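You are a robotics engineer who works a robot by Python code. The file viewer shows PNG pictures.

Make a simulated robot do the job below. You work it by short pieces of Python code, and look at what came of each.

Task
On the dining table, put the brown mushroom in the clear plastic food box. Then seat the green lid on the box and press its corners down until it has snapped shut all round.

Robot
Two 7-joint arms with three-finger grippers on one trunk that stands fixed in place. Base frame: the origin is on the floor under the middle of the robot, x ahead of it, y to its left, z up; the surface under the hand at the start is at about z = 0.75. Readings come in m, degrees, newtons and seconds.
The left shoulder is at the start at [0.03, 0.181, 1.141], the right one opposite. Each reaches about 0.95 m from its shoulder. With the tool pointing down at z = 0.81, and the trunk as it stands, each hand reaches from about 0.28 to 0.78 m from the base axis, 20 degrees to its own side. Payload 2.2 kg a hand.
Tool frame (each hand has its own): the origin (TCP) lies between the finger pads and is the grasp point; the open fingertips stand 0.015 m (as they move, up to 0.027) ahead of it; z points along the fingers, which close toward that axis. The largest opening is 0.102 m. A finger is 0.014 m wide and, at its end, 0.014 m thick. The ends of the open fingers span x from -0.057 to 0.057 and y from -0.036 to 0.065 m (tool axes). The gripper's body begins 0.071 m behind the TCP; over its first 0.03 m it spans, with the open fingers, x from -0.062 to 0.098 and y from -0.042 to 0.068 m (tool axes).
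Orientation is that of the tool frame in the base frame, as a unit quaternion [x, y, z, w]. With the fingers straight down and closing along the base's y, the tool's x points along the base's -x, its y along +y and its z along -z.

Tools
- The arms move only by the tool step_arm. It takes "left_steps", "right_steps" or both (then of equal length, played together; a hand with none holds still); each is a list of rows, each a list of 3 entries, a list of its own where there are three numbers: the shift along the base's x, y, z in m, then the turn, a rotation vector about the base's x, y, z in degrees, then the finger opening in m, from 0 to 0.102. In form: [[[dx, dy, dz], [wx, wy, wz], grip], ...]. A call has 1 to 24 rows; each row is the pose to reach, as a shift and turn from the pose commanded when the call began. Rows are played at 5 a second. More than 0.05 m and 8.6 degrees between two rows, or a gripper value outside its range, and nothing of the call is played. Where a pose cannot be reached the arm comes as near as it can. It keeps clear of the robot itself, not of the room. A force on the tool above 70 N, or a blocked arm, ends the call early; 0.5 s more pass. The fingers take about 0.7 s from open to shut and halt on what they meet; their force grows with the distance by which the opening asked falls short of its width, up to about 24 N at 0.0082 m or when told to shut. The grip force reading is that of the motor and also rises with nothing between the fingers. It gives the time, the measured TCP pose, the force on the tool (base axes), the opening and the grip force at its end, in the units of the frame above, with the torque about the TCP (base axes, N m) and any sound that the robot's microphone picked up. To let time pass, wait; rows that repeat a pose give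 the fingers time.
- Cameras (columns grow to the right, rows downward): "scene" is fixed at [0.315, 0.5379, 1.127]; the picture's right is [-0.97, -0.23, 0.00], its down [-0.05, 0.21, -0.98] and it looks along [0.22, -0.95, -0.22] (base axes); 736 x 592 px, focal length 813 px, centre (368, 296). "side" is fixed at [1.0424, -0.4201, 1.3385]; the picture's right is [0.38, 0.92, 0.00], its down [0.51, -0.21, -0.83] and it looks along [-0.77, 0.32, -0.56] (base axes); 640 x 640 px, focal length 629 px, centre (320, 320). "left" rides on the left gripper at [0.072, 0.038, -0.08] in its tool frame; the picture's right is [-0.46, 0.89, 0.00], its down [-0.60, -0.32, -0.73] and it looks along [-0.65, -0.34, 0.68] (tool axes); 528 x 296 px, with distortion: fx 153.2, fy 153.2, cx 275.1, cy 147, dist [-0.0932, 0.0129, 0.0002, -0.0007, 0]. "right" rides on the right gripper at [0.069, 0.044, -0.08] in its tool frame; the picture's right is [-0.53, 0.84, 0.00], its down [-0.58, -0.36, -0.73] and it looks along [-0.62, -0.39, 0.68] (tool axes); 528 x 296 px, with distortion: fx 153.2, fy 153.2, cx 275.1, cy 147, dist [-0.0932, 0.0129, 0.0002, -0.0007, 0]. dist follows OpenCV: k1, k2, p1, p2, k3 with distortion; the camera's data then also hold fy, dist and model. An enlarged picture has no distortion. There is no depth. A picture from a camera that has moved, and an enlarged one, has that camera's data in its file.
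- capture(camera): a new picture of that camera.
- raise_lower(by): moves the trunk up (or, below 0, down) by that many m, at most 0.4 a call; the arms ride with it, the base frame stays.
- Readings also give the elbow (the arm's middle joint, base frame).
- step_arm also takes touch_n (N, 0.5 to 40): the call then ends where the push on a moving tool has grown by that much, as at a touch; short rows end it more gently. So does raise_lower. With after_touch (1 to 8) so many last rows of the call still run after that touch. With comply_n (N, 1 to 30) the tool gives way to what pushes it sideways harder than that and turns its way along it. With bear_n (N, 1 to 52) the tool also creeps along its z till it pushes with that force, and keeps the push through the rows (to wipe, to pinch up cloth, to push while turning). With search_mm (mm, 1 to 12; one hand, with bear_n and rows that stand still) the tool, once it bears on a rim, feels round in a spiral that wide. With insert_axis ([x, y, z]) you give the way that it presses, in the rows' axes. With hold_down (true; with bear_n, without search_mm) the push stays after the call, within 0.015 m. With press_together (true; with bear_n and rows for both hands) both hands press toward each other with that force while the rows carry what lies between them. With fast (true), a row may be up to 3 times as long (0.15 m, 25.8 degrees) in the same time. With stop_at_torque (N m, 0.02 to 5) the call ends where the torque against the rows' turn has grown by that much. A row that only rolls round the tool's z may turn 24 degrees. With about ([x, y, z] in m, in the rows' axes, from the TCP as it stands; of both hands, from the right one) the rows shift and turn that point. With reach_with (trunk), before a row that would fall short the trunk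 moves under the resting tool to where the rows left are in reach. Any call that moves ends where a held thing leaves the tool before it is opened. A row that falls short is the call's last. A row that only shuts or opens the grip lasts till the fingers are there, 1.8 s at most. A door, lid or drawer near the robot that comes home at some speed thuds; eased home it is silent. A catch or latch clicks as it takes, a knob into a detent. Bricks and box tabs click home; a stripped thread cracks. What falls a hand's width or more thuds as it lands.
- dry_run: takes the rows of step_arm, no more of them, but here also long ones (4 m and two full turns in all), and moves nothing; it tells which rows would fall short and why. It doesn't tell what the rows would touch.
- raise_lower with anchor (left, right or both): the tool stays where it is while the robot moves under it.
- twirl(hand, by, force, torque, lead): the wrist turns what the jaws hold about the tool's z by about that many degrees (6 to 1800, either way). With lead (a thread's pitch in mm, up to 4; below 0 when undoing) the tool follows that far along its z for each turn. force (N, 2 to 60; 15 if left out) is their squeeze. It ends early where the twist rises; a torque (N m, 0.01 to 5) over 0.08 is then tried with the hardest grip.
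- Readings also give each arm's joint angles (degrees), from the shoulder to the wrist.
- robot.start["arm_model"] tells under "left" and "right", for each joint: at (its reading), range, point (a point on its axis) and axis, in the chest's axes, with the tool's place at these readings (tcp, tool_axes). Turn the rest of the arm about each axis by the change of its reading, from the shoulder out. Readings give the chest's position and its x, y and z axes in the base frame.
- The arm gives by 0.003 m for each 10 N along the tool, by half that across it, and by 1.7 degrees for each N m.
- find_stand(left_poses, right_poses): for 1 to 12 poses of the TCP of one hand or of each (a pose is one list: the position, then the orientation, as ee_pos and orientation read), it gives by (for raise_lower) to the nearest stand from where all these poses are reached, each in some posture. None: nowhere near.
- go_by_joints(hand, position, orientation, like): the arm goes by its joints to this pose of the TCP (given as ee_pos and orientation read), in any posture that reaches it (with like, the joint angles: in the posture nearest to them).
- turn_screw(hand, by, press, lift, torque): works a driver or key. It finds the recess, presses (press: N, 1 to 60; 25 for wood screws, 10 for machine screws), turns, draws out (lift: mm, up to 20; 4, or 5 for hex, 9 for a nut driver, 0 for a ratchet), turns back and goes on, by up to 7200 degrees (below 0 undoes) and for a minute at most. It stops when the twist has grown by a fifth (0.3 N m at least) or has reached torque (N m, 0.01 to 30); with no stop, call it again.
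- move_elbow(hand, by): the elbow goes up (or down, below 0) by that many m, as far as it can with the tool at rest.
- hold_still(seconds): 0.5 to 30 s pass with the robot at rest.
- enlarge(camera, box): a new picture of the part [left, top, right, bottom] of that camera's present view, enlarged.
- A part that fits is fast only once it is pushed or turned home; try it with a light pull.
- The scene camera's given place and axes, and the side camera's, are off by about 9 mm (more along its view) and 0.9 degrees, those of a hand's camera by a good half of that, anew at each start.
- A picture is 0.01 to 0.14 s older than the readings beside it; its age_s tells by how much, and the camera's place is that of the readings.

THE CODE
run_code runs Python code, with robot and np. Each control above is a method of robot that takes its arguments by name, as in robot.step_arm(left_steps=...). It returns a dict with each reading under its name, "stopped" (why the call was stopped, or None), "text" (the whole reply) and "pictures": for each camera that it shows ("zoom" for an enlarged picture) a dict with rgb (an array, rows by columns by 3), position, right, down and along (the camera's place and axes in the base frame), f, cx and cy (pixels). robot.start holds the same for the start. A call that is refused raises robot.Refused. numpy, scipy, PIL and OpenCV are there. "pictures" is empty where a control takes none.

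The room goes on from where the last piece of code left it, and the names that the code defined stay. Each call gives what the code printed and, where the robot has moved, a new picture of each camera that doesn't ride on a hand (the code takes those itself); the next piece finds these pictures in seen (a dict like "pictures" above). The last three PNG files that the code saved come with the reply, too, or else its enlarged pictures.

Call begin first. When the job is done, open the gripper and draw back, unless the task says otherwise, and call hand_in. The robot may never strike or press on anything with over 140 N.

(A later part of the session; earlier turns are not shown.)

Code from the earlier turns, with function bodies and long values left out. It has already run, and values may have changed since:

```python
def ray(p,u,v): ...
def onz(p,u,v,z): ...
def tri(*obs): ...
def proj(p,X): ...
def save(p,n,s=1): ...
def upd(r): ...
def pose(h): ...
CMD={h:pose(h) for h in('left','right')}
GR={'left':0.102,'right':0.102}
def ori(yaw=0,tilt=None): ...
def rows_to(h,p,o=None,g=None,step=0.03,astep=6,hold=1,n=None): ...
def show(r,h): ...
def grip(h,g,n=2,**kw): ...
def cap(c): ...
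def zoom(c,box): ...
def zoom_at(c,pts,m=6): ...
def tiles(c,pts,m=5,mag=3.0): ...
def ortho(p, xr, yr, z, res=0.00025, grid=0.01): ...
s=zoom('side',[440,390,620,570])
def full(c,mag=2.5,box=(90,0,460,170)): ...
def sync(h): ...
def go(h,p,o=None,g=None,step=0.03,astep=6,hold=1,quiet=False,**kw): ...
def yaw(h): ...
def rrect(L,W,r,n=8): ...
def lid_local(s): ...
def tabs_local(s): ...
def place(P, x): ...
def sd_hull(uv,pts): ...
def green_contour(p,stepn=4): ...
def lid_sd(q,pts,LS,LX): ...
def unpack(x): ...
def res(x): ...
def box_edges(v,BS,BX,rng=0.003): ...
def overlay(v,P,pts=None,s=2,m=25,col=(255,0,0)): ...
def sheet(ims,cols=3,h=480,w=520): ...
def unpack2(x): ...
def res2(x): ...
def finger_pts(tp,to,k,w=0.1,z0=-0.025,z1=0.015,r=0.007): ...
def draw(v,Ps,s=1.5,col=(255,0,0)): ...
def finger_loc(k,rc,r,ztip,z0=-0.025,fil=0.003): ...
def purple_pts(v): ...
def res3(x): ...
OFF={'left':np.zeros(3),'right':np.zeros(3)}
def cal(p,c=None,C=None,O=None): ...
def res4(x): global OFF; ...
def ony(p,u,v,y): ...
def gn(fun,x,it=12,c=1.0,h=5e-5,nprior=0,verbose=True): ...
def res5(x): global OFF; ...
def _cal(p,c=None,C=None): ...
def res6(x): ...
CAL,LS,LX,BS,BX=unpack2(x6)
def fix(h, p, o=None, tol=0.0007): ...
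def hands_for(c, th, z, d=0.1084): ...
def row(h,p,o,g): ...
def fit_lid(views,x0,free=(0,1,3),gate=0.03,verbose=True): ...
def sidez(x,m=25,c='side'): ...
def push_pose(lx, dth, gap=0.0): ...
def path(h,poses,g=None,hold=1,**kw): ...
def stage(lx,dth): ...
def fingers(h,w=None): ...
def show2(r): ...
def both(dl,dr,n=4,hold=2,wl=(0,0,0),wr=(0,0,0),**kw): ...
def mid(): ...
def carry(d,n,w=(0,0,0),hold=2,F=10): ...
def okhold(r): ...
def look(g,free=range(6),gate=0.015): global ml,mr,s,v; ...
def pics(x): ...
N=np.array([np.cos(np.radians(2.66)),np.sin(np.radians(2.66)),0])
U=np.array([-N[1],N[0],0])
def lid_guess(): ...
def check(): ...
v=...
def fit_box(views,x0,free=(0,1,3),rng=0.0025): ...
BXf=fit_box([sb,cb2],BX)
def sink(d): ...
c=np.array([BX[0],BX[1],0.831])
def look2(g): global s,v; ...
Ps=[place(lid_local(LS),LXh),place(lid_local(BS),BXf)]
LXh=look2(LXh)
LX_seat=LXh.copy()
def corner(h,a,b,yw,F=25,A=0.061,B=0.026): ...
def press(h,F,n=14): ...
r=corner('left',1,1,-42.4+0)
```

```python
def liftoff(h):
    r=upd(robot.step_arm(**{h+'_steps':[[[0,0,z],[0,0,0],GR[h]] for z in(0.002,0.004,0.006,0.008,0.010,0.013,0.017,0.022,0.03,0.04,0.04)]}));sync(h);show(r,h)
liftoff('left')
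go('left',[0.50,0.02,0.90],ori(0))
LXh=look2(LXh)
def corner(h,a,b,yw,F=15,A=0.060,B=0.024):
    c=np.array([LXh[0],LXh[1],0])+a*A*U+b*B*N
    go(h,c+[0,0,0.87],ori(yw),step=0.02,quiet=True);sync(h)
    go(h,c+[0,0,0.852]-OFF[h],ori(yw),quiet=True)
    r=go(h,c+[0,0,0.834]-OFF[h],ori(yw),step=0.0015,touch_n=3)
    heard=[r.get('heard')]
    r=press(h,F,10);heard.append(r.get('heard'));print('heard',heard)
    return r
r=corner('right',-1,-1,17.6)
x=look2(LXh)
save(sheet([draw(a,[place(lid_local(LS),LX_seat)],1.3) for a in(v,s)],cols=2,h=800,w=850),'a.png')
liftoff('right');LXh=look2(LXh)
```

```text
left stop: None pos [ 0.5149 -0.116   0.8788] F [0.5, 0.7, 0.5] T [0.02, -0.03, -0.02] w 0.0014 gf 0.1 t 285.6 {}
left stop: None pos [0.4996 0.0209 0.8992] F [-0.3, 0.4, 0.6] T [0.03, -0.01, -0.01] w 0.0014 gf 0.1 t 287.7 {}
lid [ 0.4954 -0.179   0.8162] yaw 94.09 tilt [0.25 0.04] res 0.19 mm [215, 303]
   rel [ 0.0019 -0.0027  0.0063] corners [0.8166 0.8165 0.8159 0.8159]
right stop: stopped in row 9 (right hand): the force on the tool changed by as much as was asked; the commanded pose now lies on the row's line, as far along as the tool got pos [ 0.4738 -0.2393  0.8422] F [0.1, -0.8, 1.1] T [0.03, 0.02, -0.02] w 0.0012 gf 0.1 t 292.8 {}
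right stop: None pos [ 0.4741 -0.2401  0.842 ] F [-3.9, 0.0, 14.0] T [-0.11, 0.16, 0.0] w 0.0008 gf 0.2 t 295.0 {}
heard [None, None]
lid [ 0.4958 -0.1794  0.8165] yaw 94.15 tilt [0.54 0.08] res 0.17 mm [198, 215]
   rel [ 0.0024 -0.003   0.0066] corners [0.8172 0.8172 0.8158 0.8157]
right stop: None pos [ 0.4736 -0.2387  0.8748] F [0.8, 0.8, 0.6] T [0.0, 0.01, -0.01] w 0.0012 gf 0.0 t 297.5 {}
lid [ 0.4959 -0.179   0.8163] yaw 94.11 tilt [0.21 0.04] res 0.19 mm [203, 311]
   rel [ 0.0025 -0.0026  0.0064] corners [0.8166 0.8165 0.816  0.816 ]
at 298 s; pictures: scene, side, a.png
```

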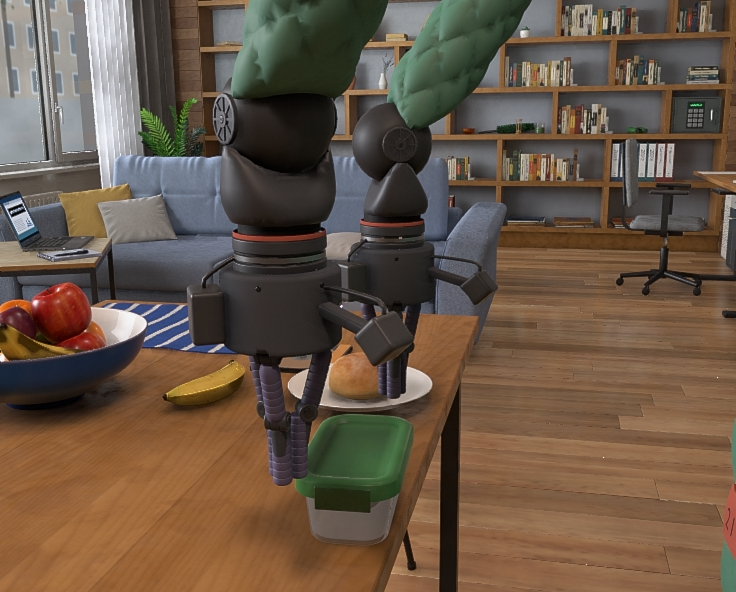

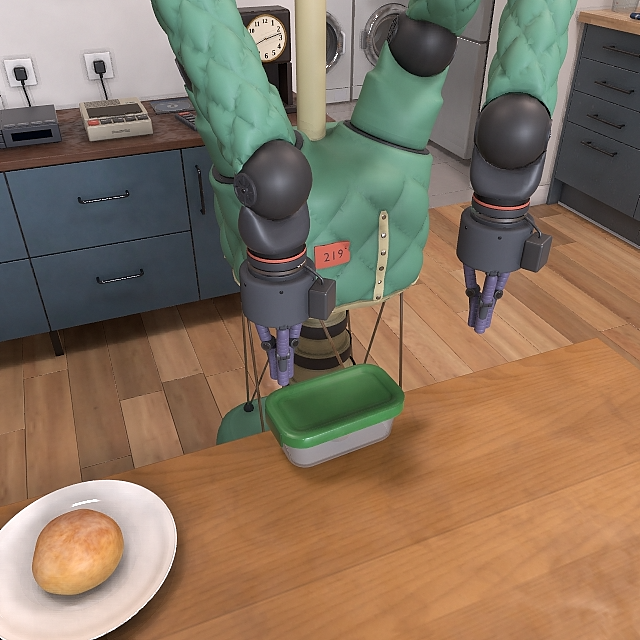

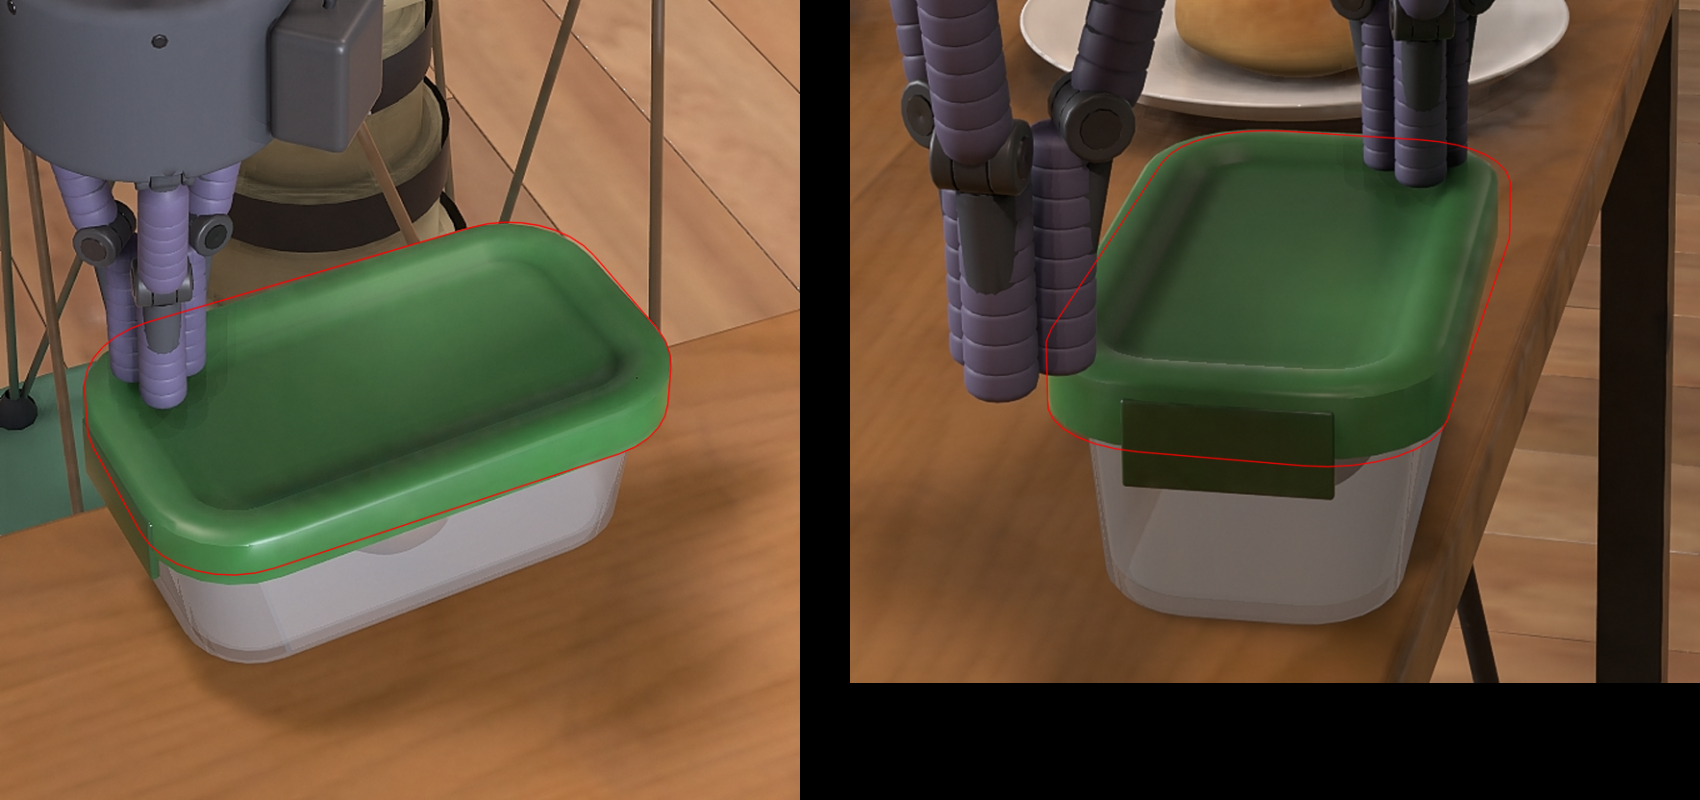

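```python
def diag(b,F,ywl,ywr):
    global U,N
    th=LXh[3];U=np.array([np.cos(th),np.sin(th),0]);N=np.array([U[1],-U[0],0]);c=np.array([LXh[0],LXh[1],0])
    off=(0.066+0.0209)*U+b*(0.031+0.0209)*N
    T={'left':(c+off,ori(ywl)),'right':(c-off,ori(ywr))}
    for h in('right','left'):
        p,o=T[h];go(h,p+[0,0,0.88],o,g=0.045,step=0.02,quiet=True);sync(h)
        go(h,p+[0,0,0.858]-OFF[h],o,quiet=True);sync(h)
        go(h,p+[0,0,0.848]-OFF[h],o,step=0.003)
    print([ (np.array([U,N])@(P.mean(0)-c)).round(4) for h in('left','right') for P in fingers(h)])
    r=both([0,0,0],[0,0,0],n=1,hold=15,bear_n=F);return r
def liftoff2():
    rows=[[[0,0,z],[0,0,0],0.045] for z in(0.002,0.004,0.006,0.008,0.010,0.013,0.017,0.022,0.03,0.04,0.05,0.05)]
    r=upd(robot.step_arm(left_steps=rows,right_steps=rows));sync('left');sync('right');show2(r)
r=diag(1,22,19,79)
x=look2(LXh)
save(sheet([a['rgb'] for a in(v,s)],cols=2,h=800,w=850),'a.png')
```

```text
right stop: None pos [ 0.4516 -0.2706  0.8493] F [-0.4, -0.1, -0.8] T [0.04, 0.01, 0.0] w 0.0426 gf 0.1 t 302.2 {}
left stop: None pos [ 0.541  -0.0884  0.8452] F [-0.8, -0.2, 0.2] T [0.01, 0.02, 0.03] w 0.0425 gf 0.1 t 306.1 {}
[array([0.1149, 0.0435]), array([0.0787, 0.0796]), array([0.0656, 0.0302]), array([-0.0802, -0.079 ]), array([-0.0668, -0.0297]), array([-0.1162, -0.0428])]
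left stop: None pos [ 0.5433 -0.088   0.843 ] F [-2.2, -0.6, 20.5] T [-0.51, 0.48, -0.07] w 0.0441 gf 2.6 t 309.6 {}
right stop: None pos [ 0.4543 -0.2689  0.8421] F [-1.0, 5.8, 22.4] T [0.76, -0.32, 0.15] w 0.0443 gf 3.9 t 309.6 {}
  gap 0.2016 yaws [-1.2667  0.6909 18.886 ] [-0.1243 -1.4919 79.4456]
lid [ 0.4966 -0.1797  0.8161] yaw 94.01 tilt [0.32 0.02] res 0.25 mm [198, 288]
   rel [ 0.0031 -0.0034  0.0062] corners [0.8165 0.8165 0.8157 0.8157]
at 310 s; pictures: scene, side, a.png
```

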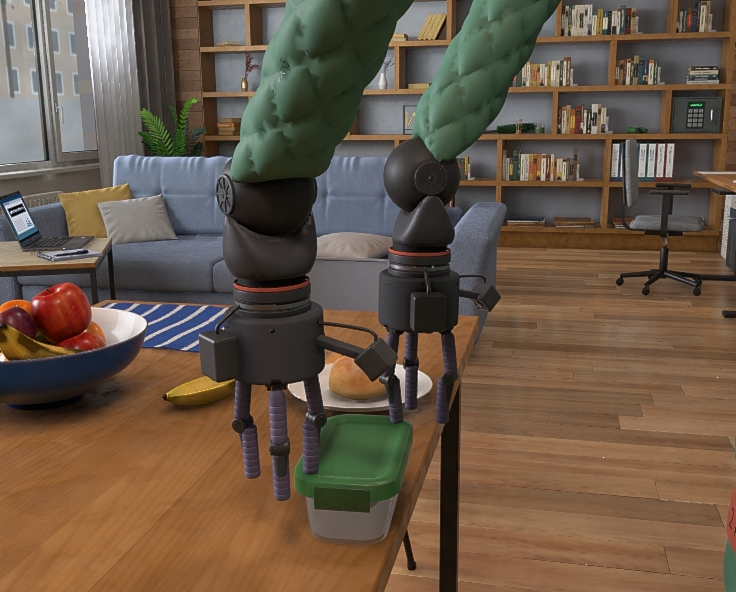

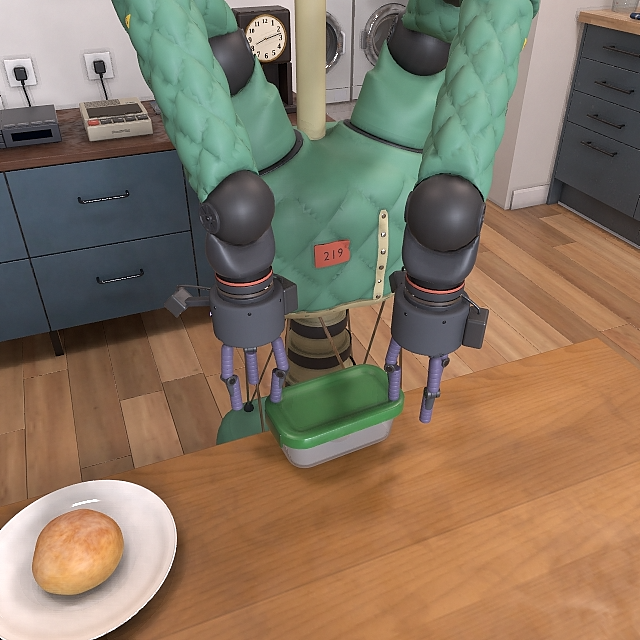

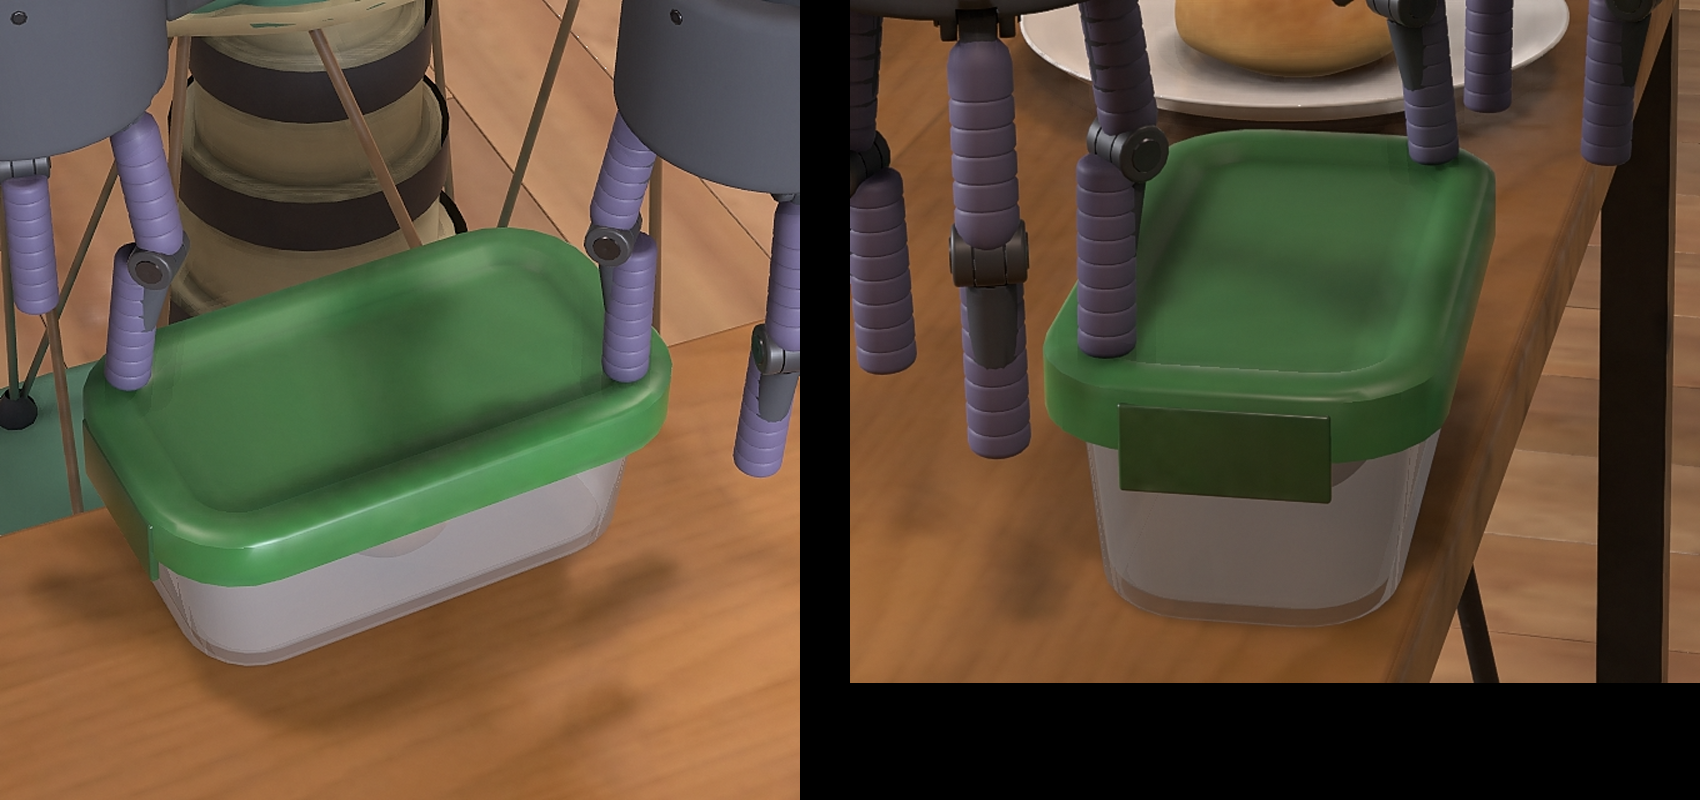

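```python
r=both([0,0,0],[0,0,0],n=1,hold=10,bear_n=32)
liftoff2();LXh=look2(LXh)
r=diag(-1,22,-11,49)
x=look2(LXh)
save(sheet([a['rgb'] for a in(v,s)],cols=2,h=800,w=850),'a.png')
```

```text
left stop: None pos [ 0.5434 -0.0881  0.8415] F [-5.0, -1.3, 30.9] T [-0.79, 0.8, -0.21] w 0.0454 gf 5.1 t 312.2 {}
right stop: None pos [ 0.4548 -0.2669  0.8407] F [1.5, 11.2, 32.0] T [1.06, -0.52, 0.16] w 0.0472 gf 8.9 t 312.2 {}
  gap 0.1995 yaws [-1.9578  1.0365 18.7715] [-0.1243 -2.4852 79.277 ]
left stop: None pos [ 0.5411 -0.0885  0.8751] F [-0.5, 1.0, -0.3] T [0.0, -0.01, -0.01] w 0.0431 gf 0.0 t 315.2 {}
right stop: None pos [ 0.4517 -0.2709  0.8751] F [-0.5, -0.9, 0.8] T [-0.03, 0.03, 0.0] w 0.0432 gf 0.0 t 315.2 {}
  gap 0.2031 yaws [-0.1151  0.2303 19.113 ] [-0.1242  0.2484 79.1269]
lid [ 0.4966 -0.1801  0.8163] yaw 94.25 tilt [ 0.29 -0.05] res 0.21 mm [222, 331]
   rel [ 0.0032 -0.0038  0.0064] corners [0.8166 0.8167 0.8159 0.816 ]
right stop: None pos [ 0.5567 -0.2641  0.8487] F [0.2, -0.3, -0.1] T [0.0, 0.0, 0.02] w 0.0432 gf 0.1 t 319.0 {}
left stop: None pos [ 0.4384 -0.0938  0.8486] F [-1.0, 0.6, -0.9] T [0.04, 0.0, 0.0] w 0.0431 gf 0.0 t 322.6 {}
[array([ 0.1181, -0.0446]), array([ 0.0688, -0.0313]), array([ 0.082 , -0.0806]), array([-0.0668,  0.0333]), array([-0.08  ,  0.0826]), array([-0.1161,  0.0465])]
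left stop: None pos [ 0.4457 -0.101   0.8389] F [3.5, -8.4, 20.3] T [-0.47, -0.53, -0.13] w 0.047 gf 6.7 t 326.2 {}
right stop: None pos [ 0.5579 -0.2644  0.8419] F [-3.5, 1.2, 21.6] T [0.44, 0.54, 0.08] w 0.0445 gf 3.0 t 326.2 {}
  gap 0.1982 yaws [ -1.4925  -1.9518 -10.792 ] [ 1.1822  0.1182 49.1803]
lid [ 0.4971 -0.1795  0.8161] yaw 94.65 tilt [0.48 0.13] res 0.25 mm [113, 276]
   rel [ 0.0036 -0.0031  0.0062] corners [0.8168 0.8167 0.8155 0.8154]
at 326 s; pictures: scene, side, a.png
```

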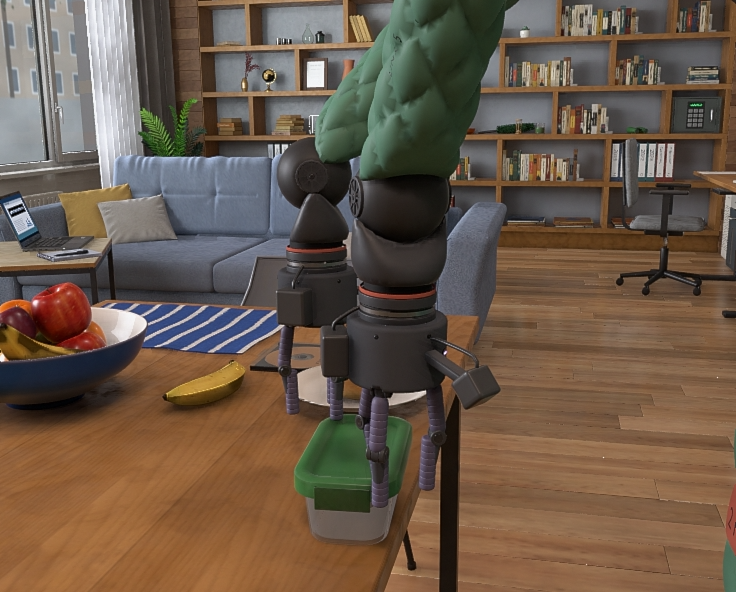

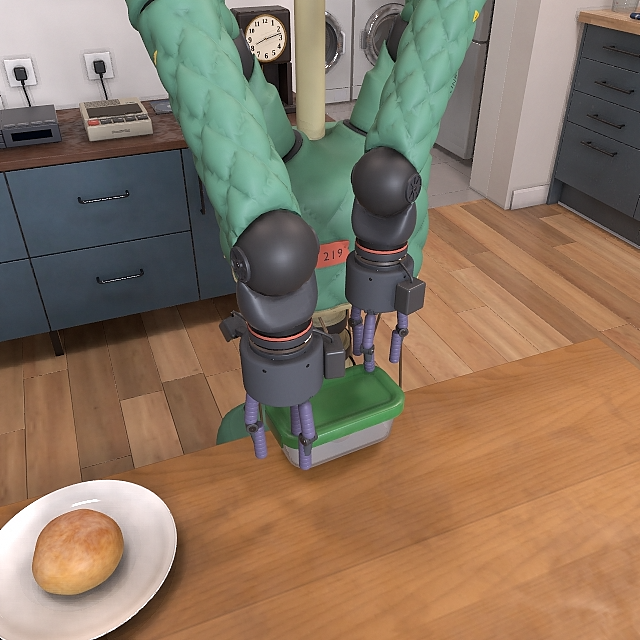

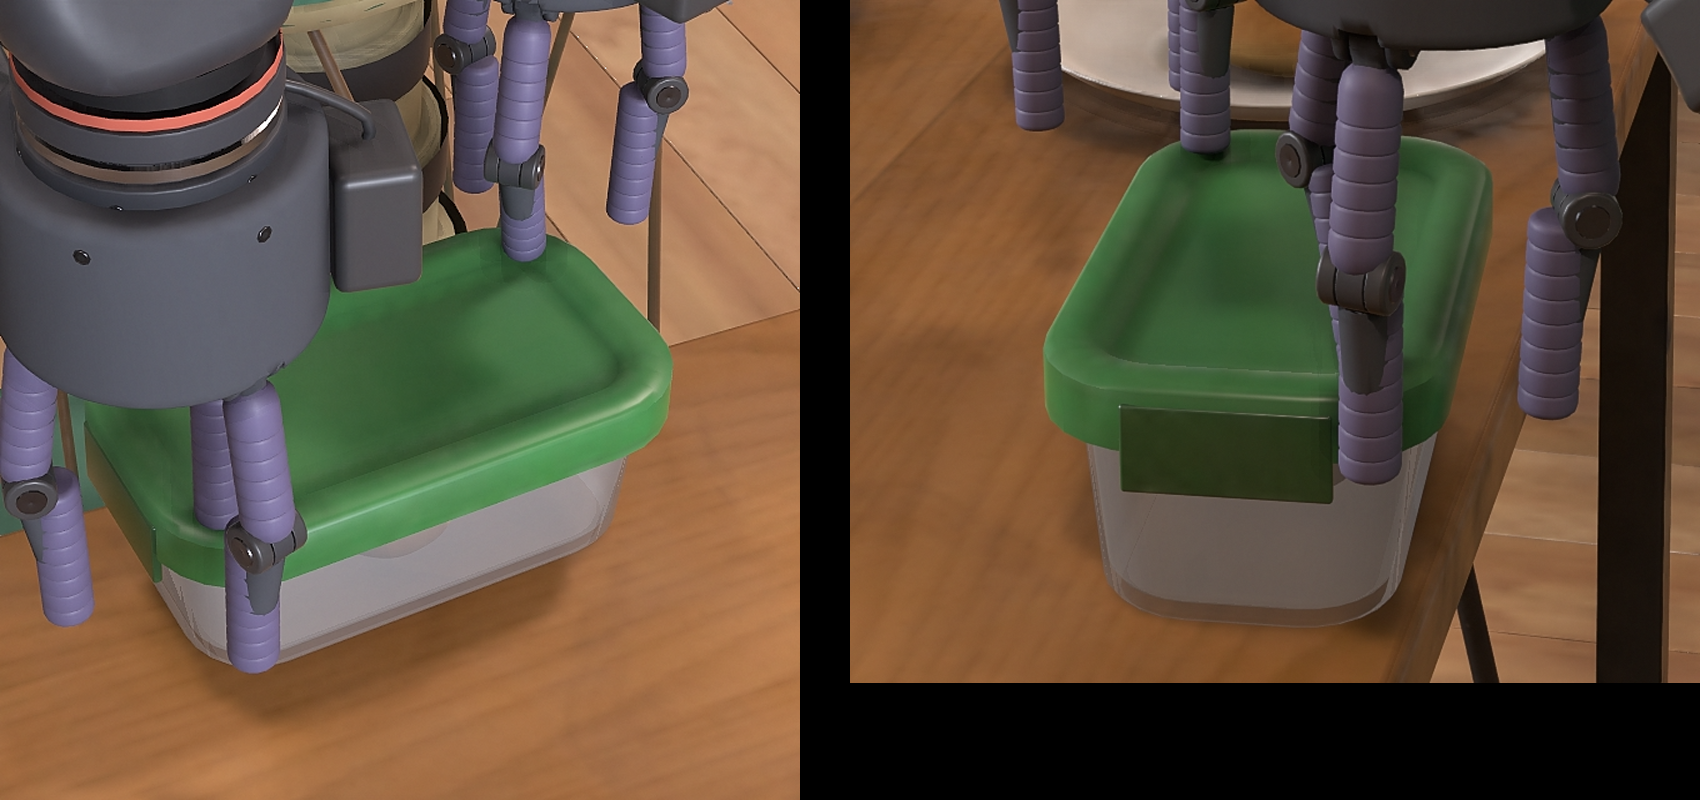

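```python
liftoff2();LXh=look2(LXh)
r=diag(-1,30,-11,49)
x=look2(LXh)
save(sheet([a['rgb'] for a in(v,s)],cols=2,h=800,w=850),'a.png')
liftoff2();LXh=look2(LXh)
```

```text
left stop: None pos [ 0.4381 -0.0957  0.8766] F [0.4, 0.0, 0.1] T [0.02, 0.01, 0.01] w 0.0427 gf 0.0 t 329.0 {}
right stop: None pos [ 0.5571 -0.2631  0.8835] F [-1.0, -0.1, 0.0] T [-0.01, -0.02, 0.0] w 0.0433 gf 0.1 t 329.0 {}
  gap 0.2055 yaws [ -0.2294   0.1147 -10.7829] [ 0.2365 -0.1182 49.1819]
lid [ 0.4968 -0.1791  0.8163] yaw 94.40 tilt [ 0.31 -0.13] res 0.21 mm [175, 326]
   rel [ 0.0034 -0.0028  0.0064] corners [0.8166 0.8168 0.8158 0.816 ]
right stop: None pos [ 0.5539 -0.2616  0.8475] F [0.3, -0.1, 0.2] T [-0.01, -0.03, -0.01] w 0.0433 gf 0.1 t 331.6 {}
left stop: None pos [ 0.4407 -0.0946  0.8457] F [-0.1, 0.1, 0.6] T [-0.02, -0.01, 0.02] w 0.0427 gf 0.0 t 334.1 {}
[array([ 0.1164, -0.042 ]), array([ 0.067 , -0.0289]), array([ 0.0804, -0.0783]), array([-0.0651,  0.0301]), array([-0.0785,  0.0794]), array([-0.1145,  0.0432])]
left stop: None pos [ 0.4526 -0.1051  0.8311] F [12.7, -19.9, 26.6] T [-0.64, -0.37, 0.04] w 0.0492 gf 14.9 t 338.5 {}
right stop: None pos [ 0.5574 -0.2608  0.8426] F [-4.8, 4.8, 29.3] T [0.69, 0.85, 0.1] w 0.0455 gf 5.7 t 338.5 {}
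  gap 0.1880 yaws [ -1.9514  -2.5254 -10.905 ] [ 1.4181  0.2363 48.9234]
lid [ 0.4965 -0.1776  0.816 ] yaw 94.74 tilt [ 0.45 -0.06] res 0.30 mm [107, 270]
   rel [ 0.003  -0.0012  0.0061] corners [0.8165 0.8167 0.8154 0.8155]
left stop: None pos [ 0.4393 -0.0947  0.8654] F [0.1, -0.4, 0.6] T [0.0, -0.01, -0.02] w 0.0432 gf 0.0 t 341.3 {}
right stop: None pos [ 0.5539 -0.2618  0.8779] F [0.3, 0.7, -0.2] T [0.0, 0.02, 0.01] w 0.0435 gf 0.0 t 341.3 {}
  gap 0.2030 yaws [  0.1148   0.     -11.136 ] [-0.1182 -0.1182 48.9258]
lid [ 0.4964 -0.1752  0.8163] yaw 96.55 tilt [ 0.33 -0.19] res 0.20 mm [168, 338]
   rel [0.003  0.0012 0.0064] corners [0.8165 0.8168 0.8157 0.816 ]
at 341 s; pictures: scene, side, a.png
```

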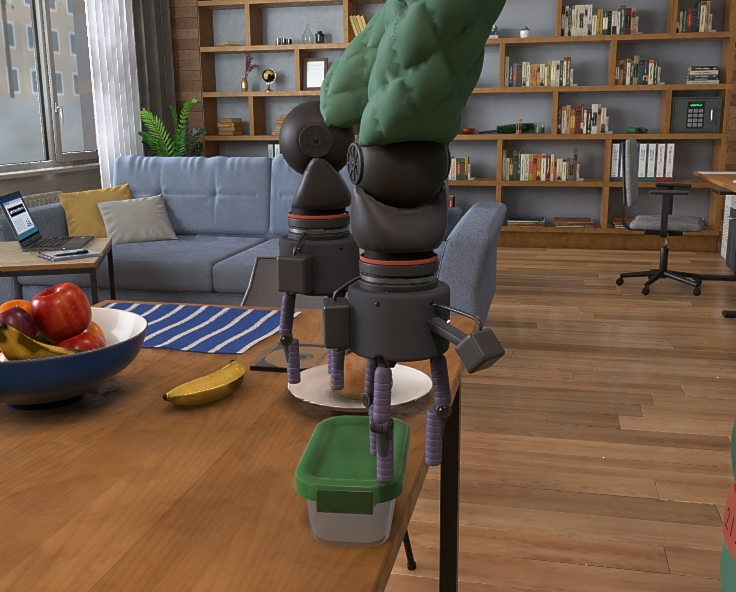

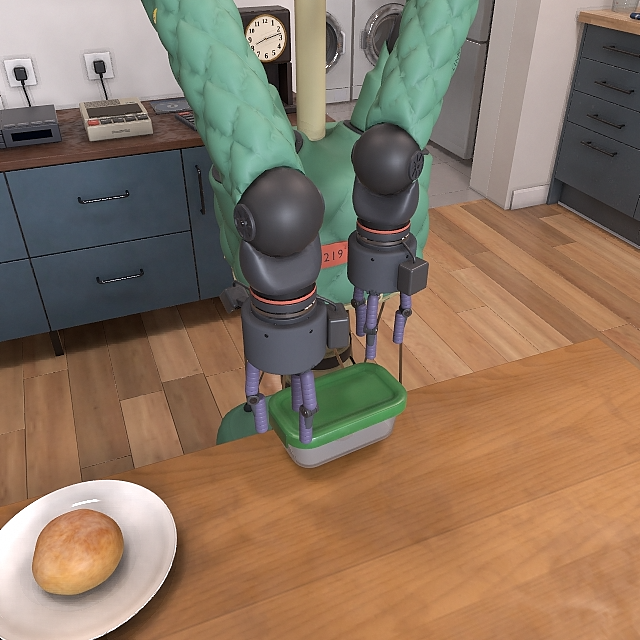

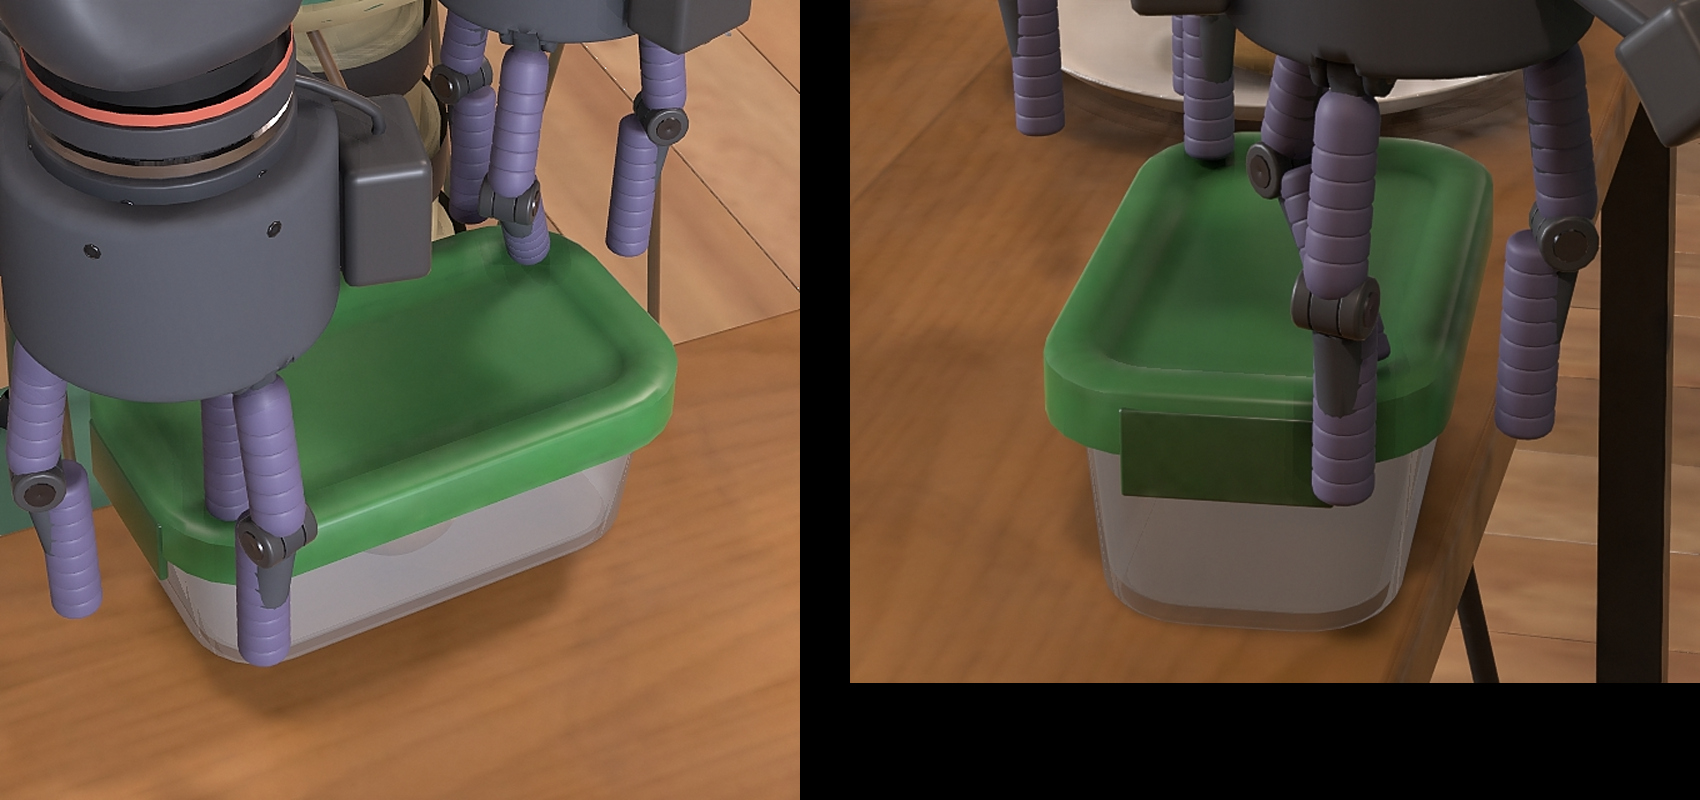

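```python
th=np.degrees(LXh[3]);U=np.array([np.cos(LXh[3]),np.sin(LXh[3]),0]);N=np.array([U[1],-U[0],0])
l,r_=hands_for(LXh,th,0.885,0.115)
go('left',l[0],l[1],g=0.03,step=0.02);go('right',r_[0],r_[1],g=0.03,step=0.02);sync('left');sync('right')
l,r_=hands_for(LXh,th,0.829,0.115)
go('left',l[0]-OFF['left'],l[1],step=0.005,touch_n=4);go('right',r_[0]-OFF['right'],r_[1],step=0.005,touch_n=4);sync('left');sync('right')
l,r_=hands_for(LXh,th,0.829,0.105)
both(l[0]-OFF['left']-CMD['left'][0],r_[0]-OFF['right']-CMD['right'][0],n=5)
r=both([0,0,0],[0,0,0],n=1,hold=9,bear_n=12,press_together=True,about=mid())
x0_=look2(LXh);s_before=s;v_before=v
r=upd(robot.hold_still(seconds=1.0));show2(r)
if r['left_force'][1]>7:
    sink(-0.004);sink(-0.004)
    r=upd(robot.hold_still(seconds=1.5));show2(r)
x1_=look2(x0_+[0,0,0.008,0,0,0])
save(sheet([a['rgb'] for a in(s_before,s,v_before,v)],cols=2,h=600,w=740),'a.png')
```

```text
left stop: None pos [ 0.4828 -0.0593  0.8851] F [0.1, 0.5, 0.0] T [-0.01, 0.01, 0.02] w 0.0285 gf 0.1 t 342.3 {}
right stop: None pos [ 0.5093 -0.2872  0.8845] F [-0.4, -0.6, -0.1] T [-0.01, -0.02, -0.01] w 0.0281 gf 0.0 t 343.3 {}
left stop: None pos [ 0.4851 -0.0623  0.8289] F [-0.8, 0.1, -0.1] T [-0.04, 0.01, -0.02] w 0.0285 gf 0.0 t 346.2 {}
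right stop: None pos [ 0.5083 -0.2907  0.8298] F [0.6, -0.4, 0.2] T [0.0, -0.01, 0.02] w 0.0281 gf 0.0 t 349.0 {}
left stop: None pos [ 0.4837 -0.0693  0.8297] F [0.3, 0.1, -0.2] T [-0.03, 0.0, -0.01] w 0.0285 gf 0.1 t 350.6 {}
right stop: None pos [ 0.5098 -0.2803  0.8294] F [0.8, 0.6, -0.5] T [-0.03, 0.02, -0.03] w 0.0281 gf 0.1 t 350.6 {}
  gap 0.2126 yaws [0.     0.1147 6.6521] [-0.3639  0.     66.5855]
left stop: None pos [ 0.4851 -0.0726  0.8286] F [-1.0, 11.1, 0.4] T [0.2, 0.07, 0.09] w 0.028 gf 0.1 t 353.1 {}
right stop: None pos [ 0.5104 -0.2781  0.8313] F [0.5, -11.1, 0.1] T [-0.23, -0.07, 0.05] w 0.0276 gf 0.0 t 353.1 {}
  gap 0.2071 yaws [0.3441 0.     6.5377] [-0.849   0.     66.5846]
lid [ 0.4966 -0.1762  0.8163] yaw 96.82 tilt [-0.06 -0.06] res 0.21 mm [148, 188]
   rel [0.0032 0.0002 0.0064] corners [0.8162 0.8162 0.8163 0.8164]
left stop: None pos [ 0.485  -0.0725  0.8286] F [-1.7, 10.3, 0.6] T [0.18, 0.1, 0.05] w 0.028 gf 0.0 t 354.1 {}
right stop: None pos [ 0.5102 -0.278   0.8314] F [0.3, -10.4, -0.7] T [-0.22, 0.01, 0.01] w 0.0276 gf 0.0 t 354.1 {}
  gap 0.2071 yaws [0.3441 0.1147 6.5377] [-0.849   0.     66.5846]
None None z 0.8325 0.8342 [-1.5, 11.9, -1.3] [1.0, -12.0, -1.1]
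None None z 0.8358 0.8382 [-1.6, 11.0, -1.8] [0.6, -10.5, -1.4]
left stop: None pos [ 0.4853 -0.0727  0.836 ] F [-0.3, 10.3, -0.1] T [0.18, 0.12, 0.05] w 0.0277 gf 0.1 t 357.3 {}
right stop: None pos [ 0.5081 -0.2762  0.8382] F [1.6, -10.1, -0.5] T [-0.26, -0.11, 0.01] w 0.0276 gf 0.0 t 357.3 {}
  gap 0.2048 yaws [0.4588 0.     6.6521] [-0.7273  0.3636 66.426 ]
lid [ 0.4969 -0.1759  0.8239] yaw 96.86 tilt [-0.31 -0.04] res 0.20 mm [158, 174]
   rel [0.0035 0.0005 0.014 ] corners [0.8235 0.8235 0.8243 0.8243]
at 357 s; pictures: scene, side, a.png
```

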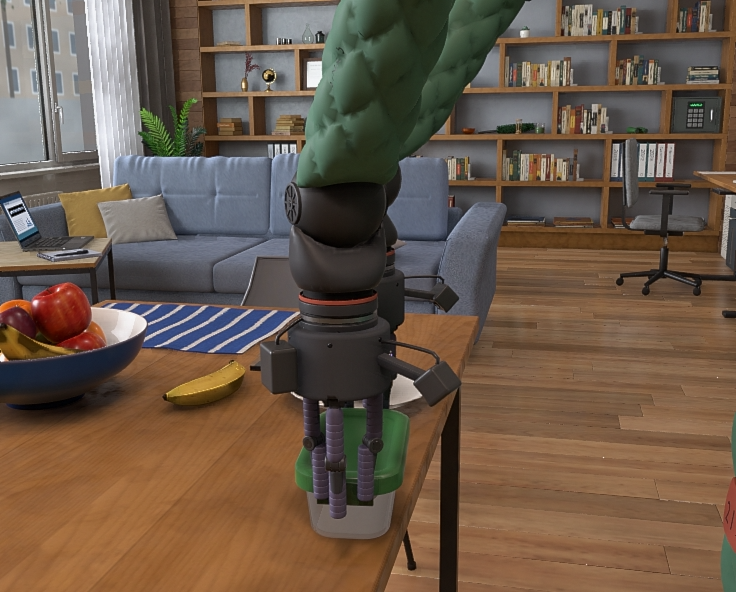

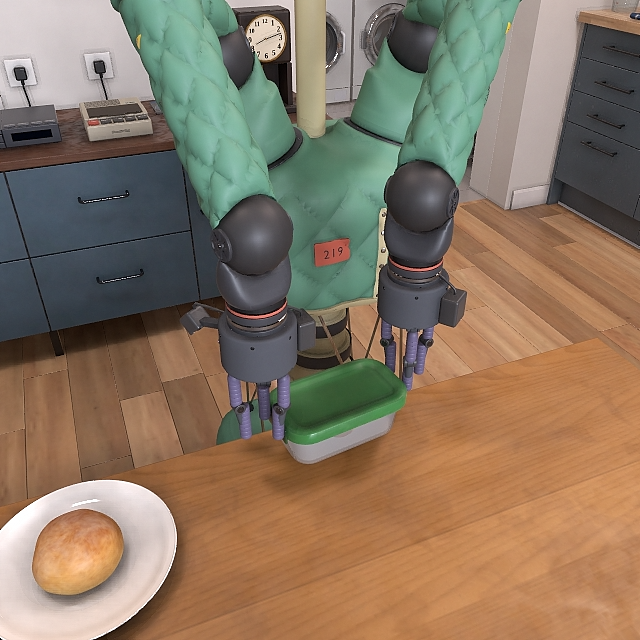

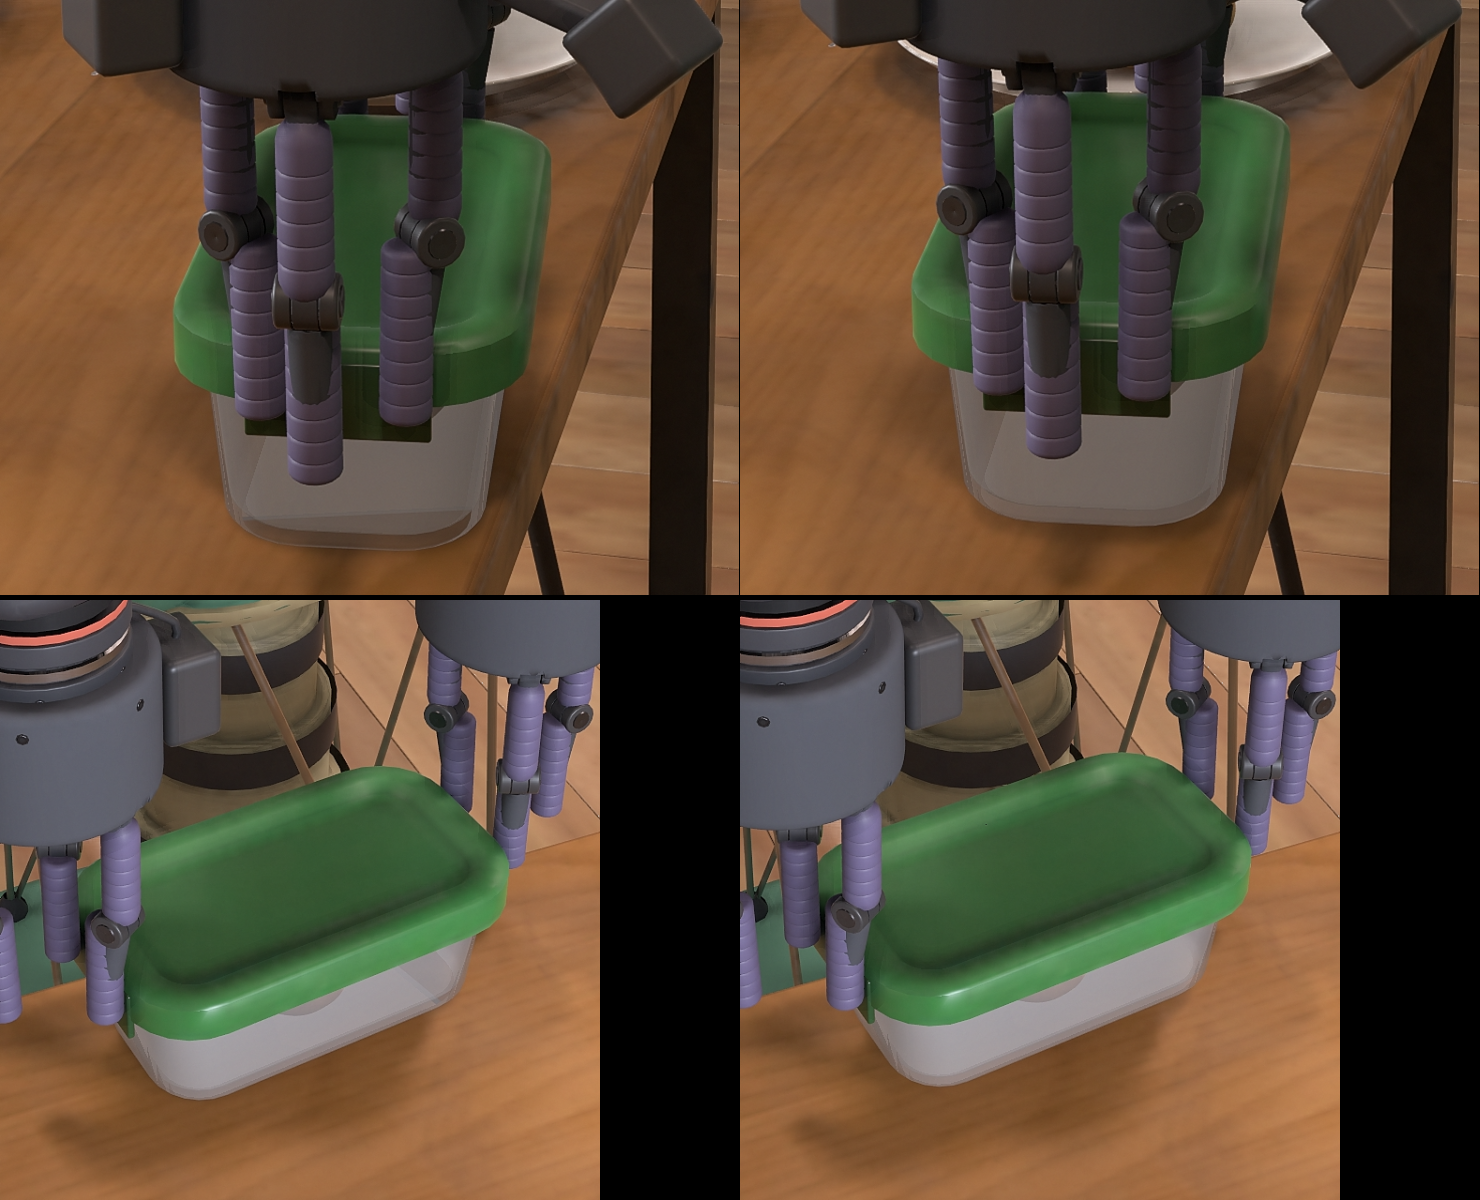

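```python
sink(0.004);sink(0.003)
for i in range(3):
    r=sink(0.0015)
    if r['left_force'][2]+r['right_force'][2]>1.5: break
both(0.006*U,-0.006*U,n=8);both(0.012*U,-0.012*U,n=4)
both([0,0,0.08],[0,0,0.08],n=6);sync('left');sync('right')
go('left',[0.50,-0.02,0.93],ori(-30),g=0.102);go('right',[0.50,-0.36,0.95],ori(62),g=0.102)
LXh=look2(x0_)
ml=full('left',2.5,box=(60,20,400,220));save(ml,'b.png')
save(sheet([a['rgb'] for a in(v,s)],cols=2,h=800,w=850),'a.png')
```

```text
None None z 0.8306 0.8349 [-1.5, 9.3, -0.2] [0.3, -10.2, -1.5]
None None z 0.8289 0.8329 [-0.4, 11.9, 0.8] [0.7, -11.7, -0.4]
None None z 0.8277 0.8307 [-2.6, 11.3, 1.2] [1.4, -10.8, -0.2]
None None z 0.8277 0.8303 [-1.1, 9.7, 3.9] [0.5, -12.7, 1.5]
left stop: None pos [ 0.4869 -0.0705  0.8266] F [0.0, 0.3, -0.1] T [-0.03, 0.02, 0.01] w 0.0283 gf 0.1 t 362.0 {}
right stop: None pos [ 0.51   -0.2797  0.8284] F [-1.0, -0.3, 0.8] T [0.02, 0.0, 0.01] w 0.0282 gf 0.1 t 362.0 {}
  gap 0.2105 yaws [-0.1147 -0.3441  6.6521] [ 0.      0.3639 66.5855]
left stop: None pos [ 0.4834 -0.0604  0.8264] F [0.6, -0.2, 0.5] T [-0.01, -0.02, -0.02] w 0.0283 gf 0.0 t 363.3 {}
right stop: None pos [ 0.5114 -0.291   0.8269] F [0.1, -0.2, 0.6] T [0.0, -0.01, -0.01] w 0.0282 gf 0.1 t 363.3 {}
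  gap 0.2323 yaws [-0.1147 -0.2294  6.6521] [ 0.      0.3639 66.5855]
left stop: None pos [ 0.484  -0.0596  0.9073] F [-0.4, 0.2, 0.7] T [-0.02, 0.01, -0.02] w 0.0283 gf 0.1 t 365.1 {}
right stop: None pos [ 0.5104 -0.292   0.9089] F [0.5, 1.0, 0.3] T [0.01, 0.0, 0.02] w 0.0282 gf 0.1 t 365.1 {}
  gap 0.2339 yaws [-0.1147 -0.3441  6.5377] [-0.2427  0.3641 66.7441]
left stop: None pos [ 0.4993 -0.019   0.9285] F [0.1, 0.0, -0.5] T [0.02, 0.02, 0.01] w 0.0997 gf 0.0 t 367.1 {}
right stop: None pos [ 0.5008 -0.3596  0.9497] F [0.1, 0.5, -0.2] T [-0.04, -0.03, 0.03] w 0.1 gf 0.1 t 368.5 {}
lid [ 0.4973 -0.1758  0.8163] yaw 96.75 tilt [ 0.33 -0.03] res 0.22 mm [197, 368]
   rel [0.0039 0.0006 0.0064] corners [0.8167 0.8168 0.8158 0.8159]
at 369 s; pictures: scene, side, b.png, a.png
```

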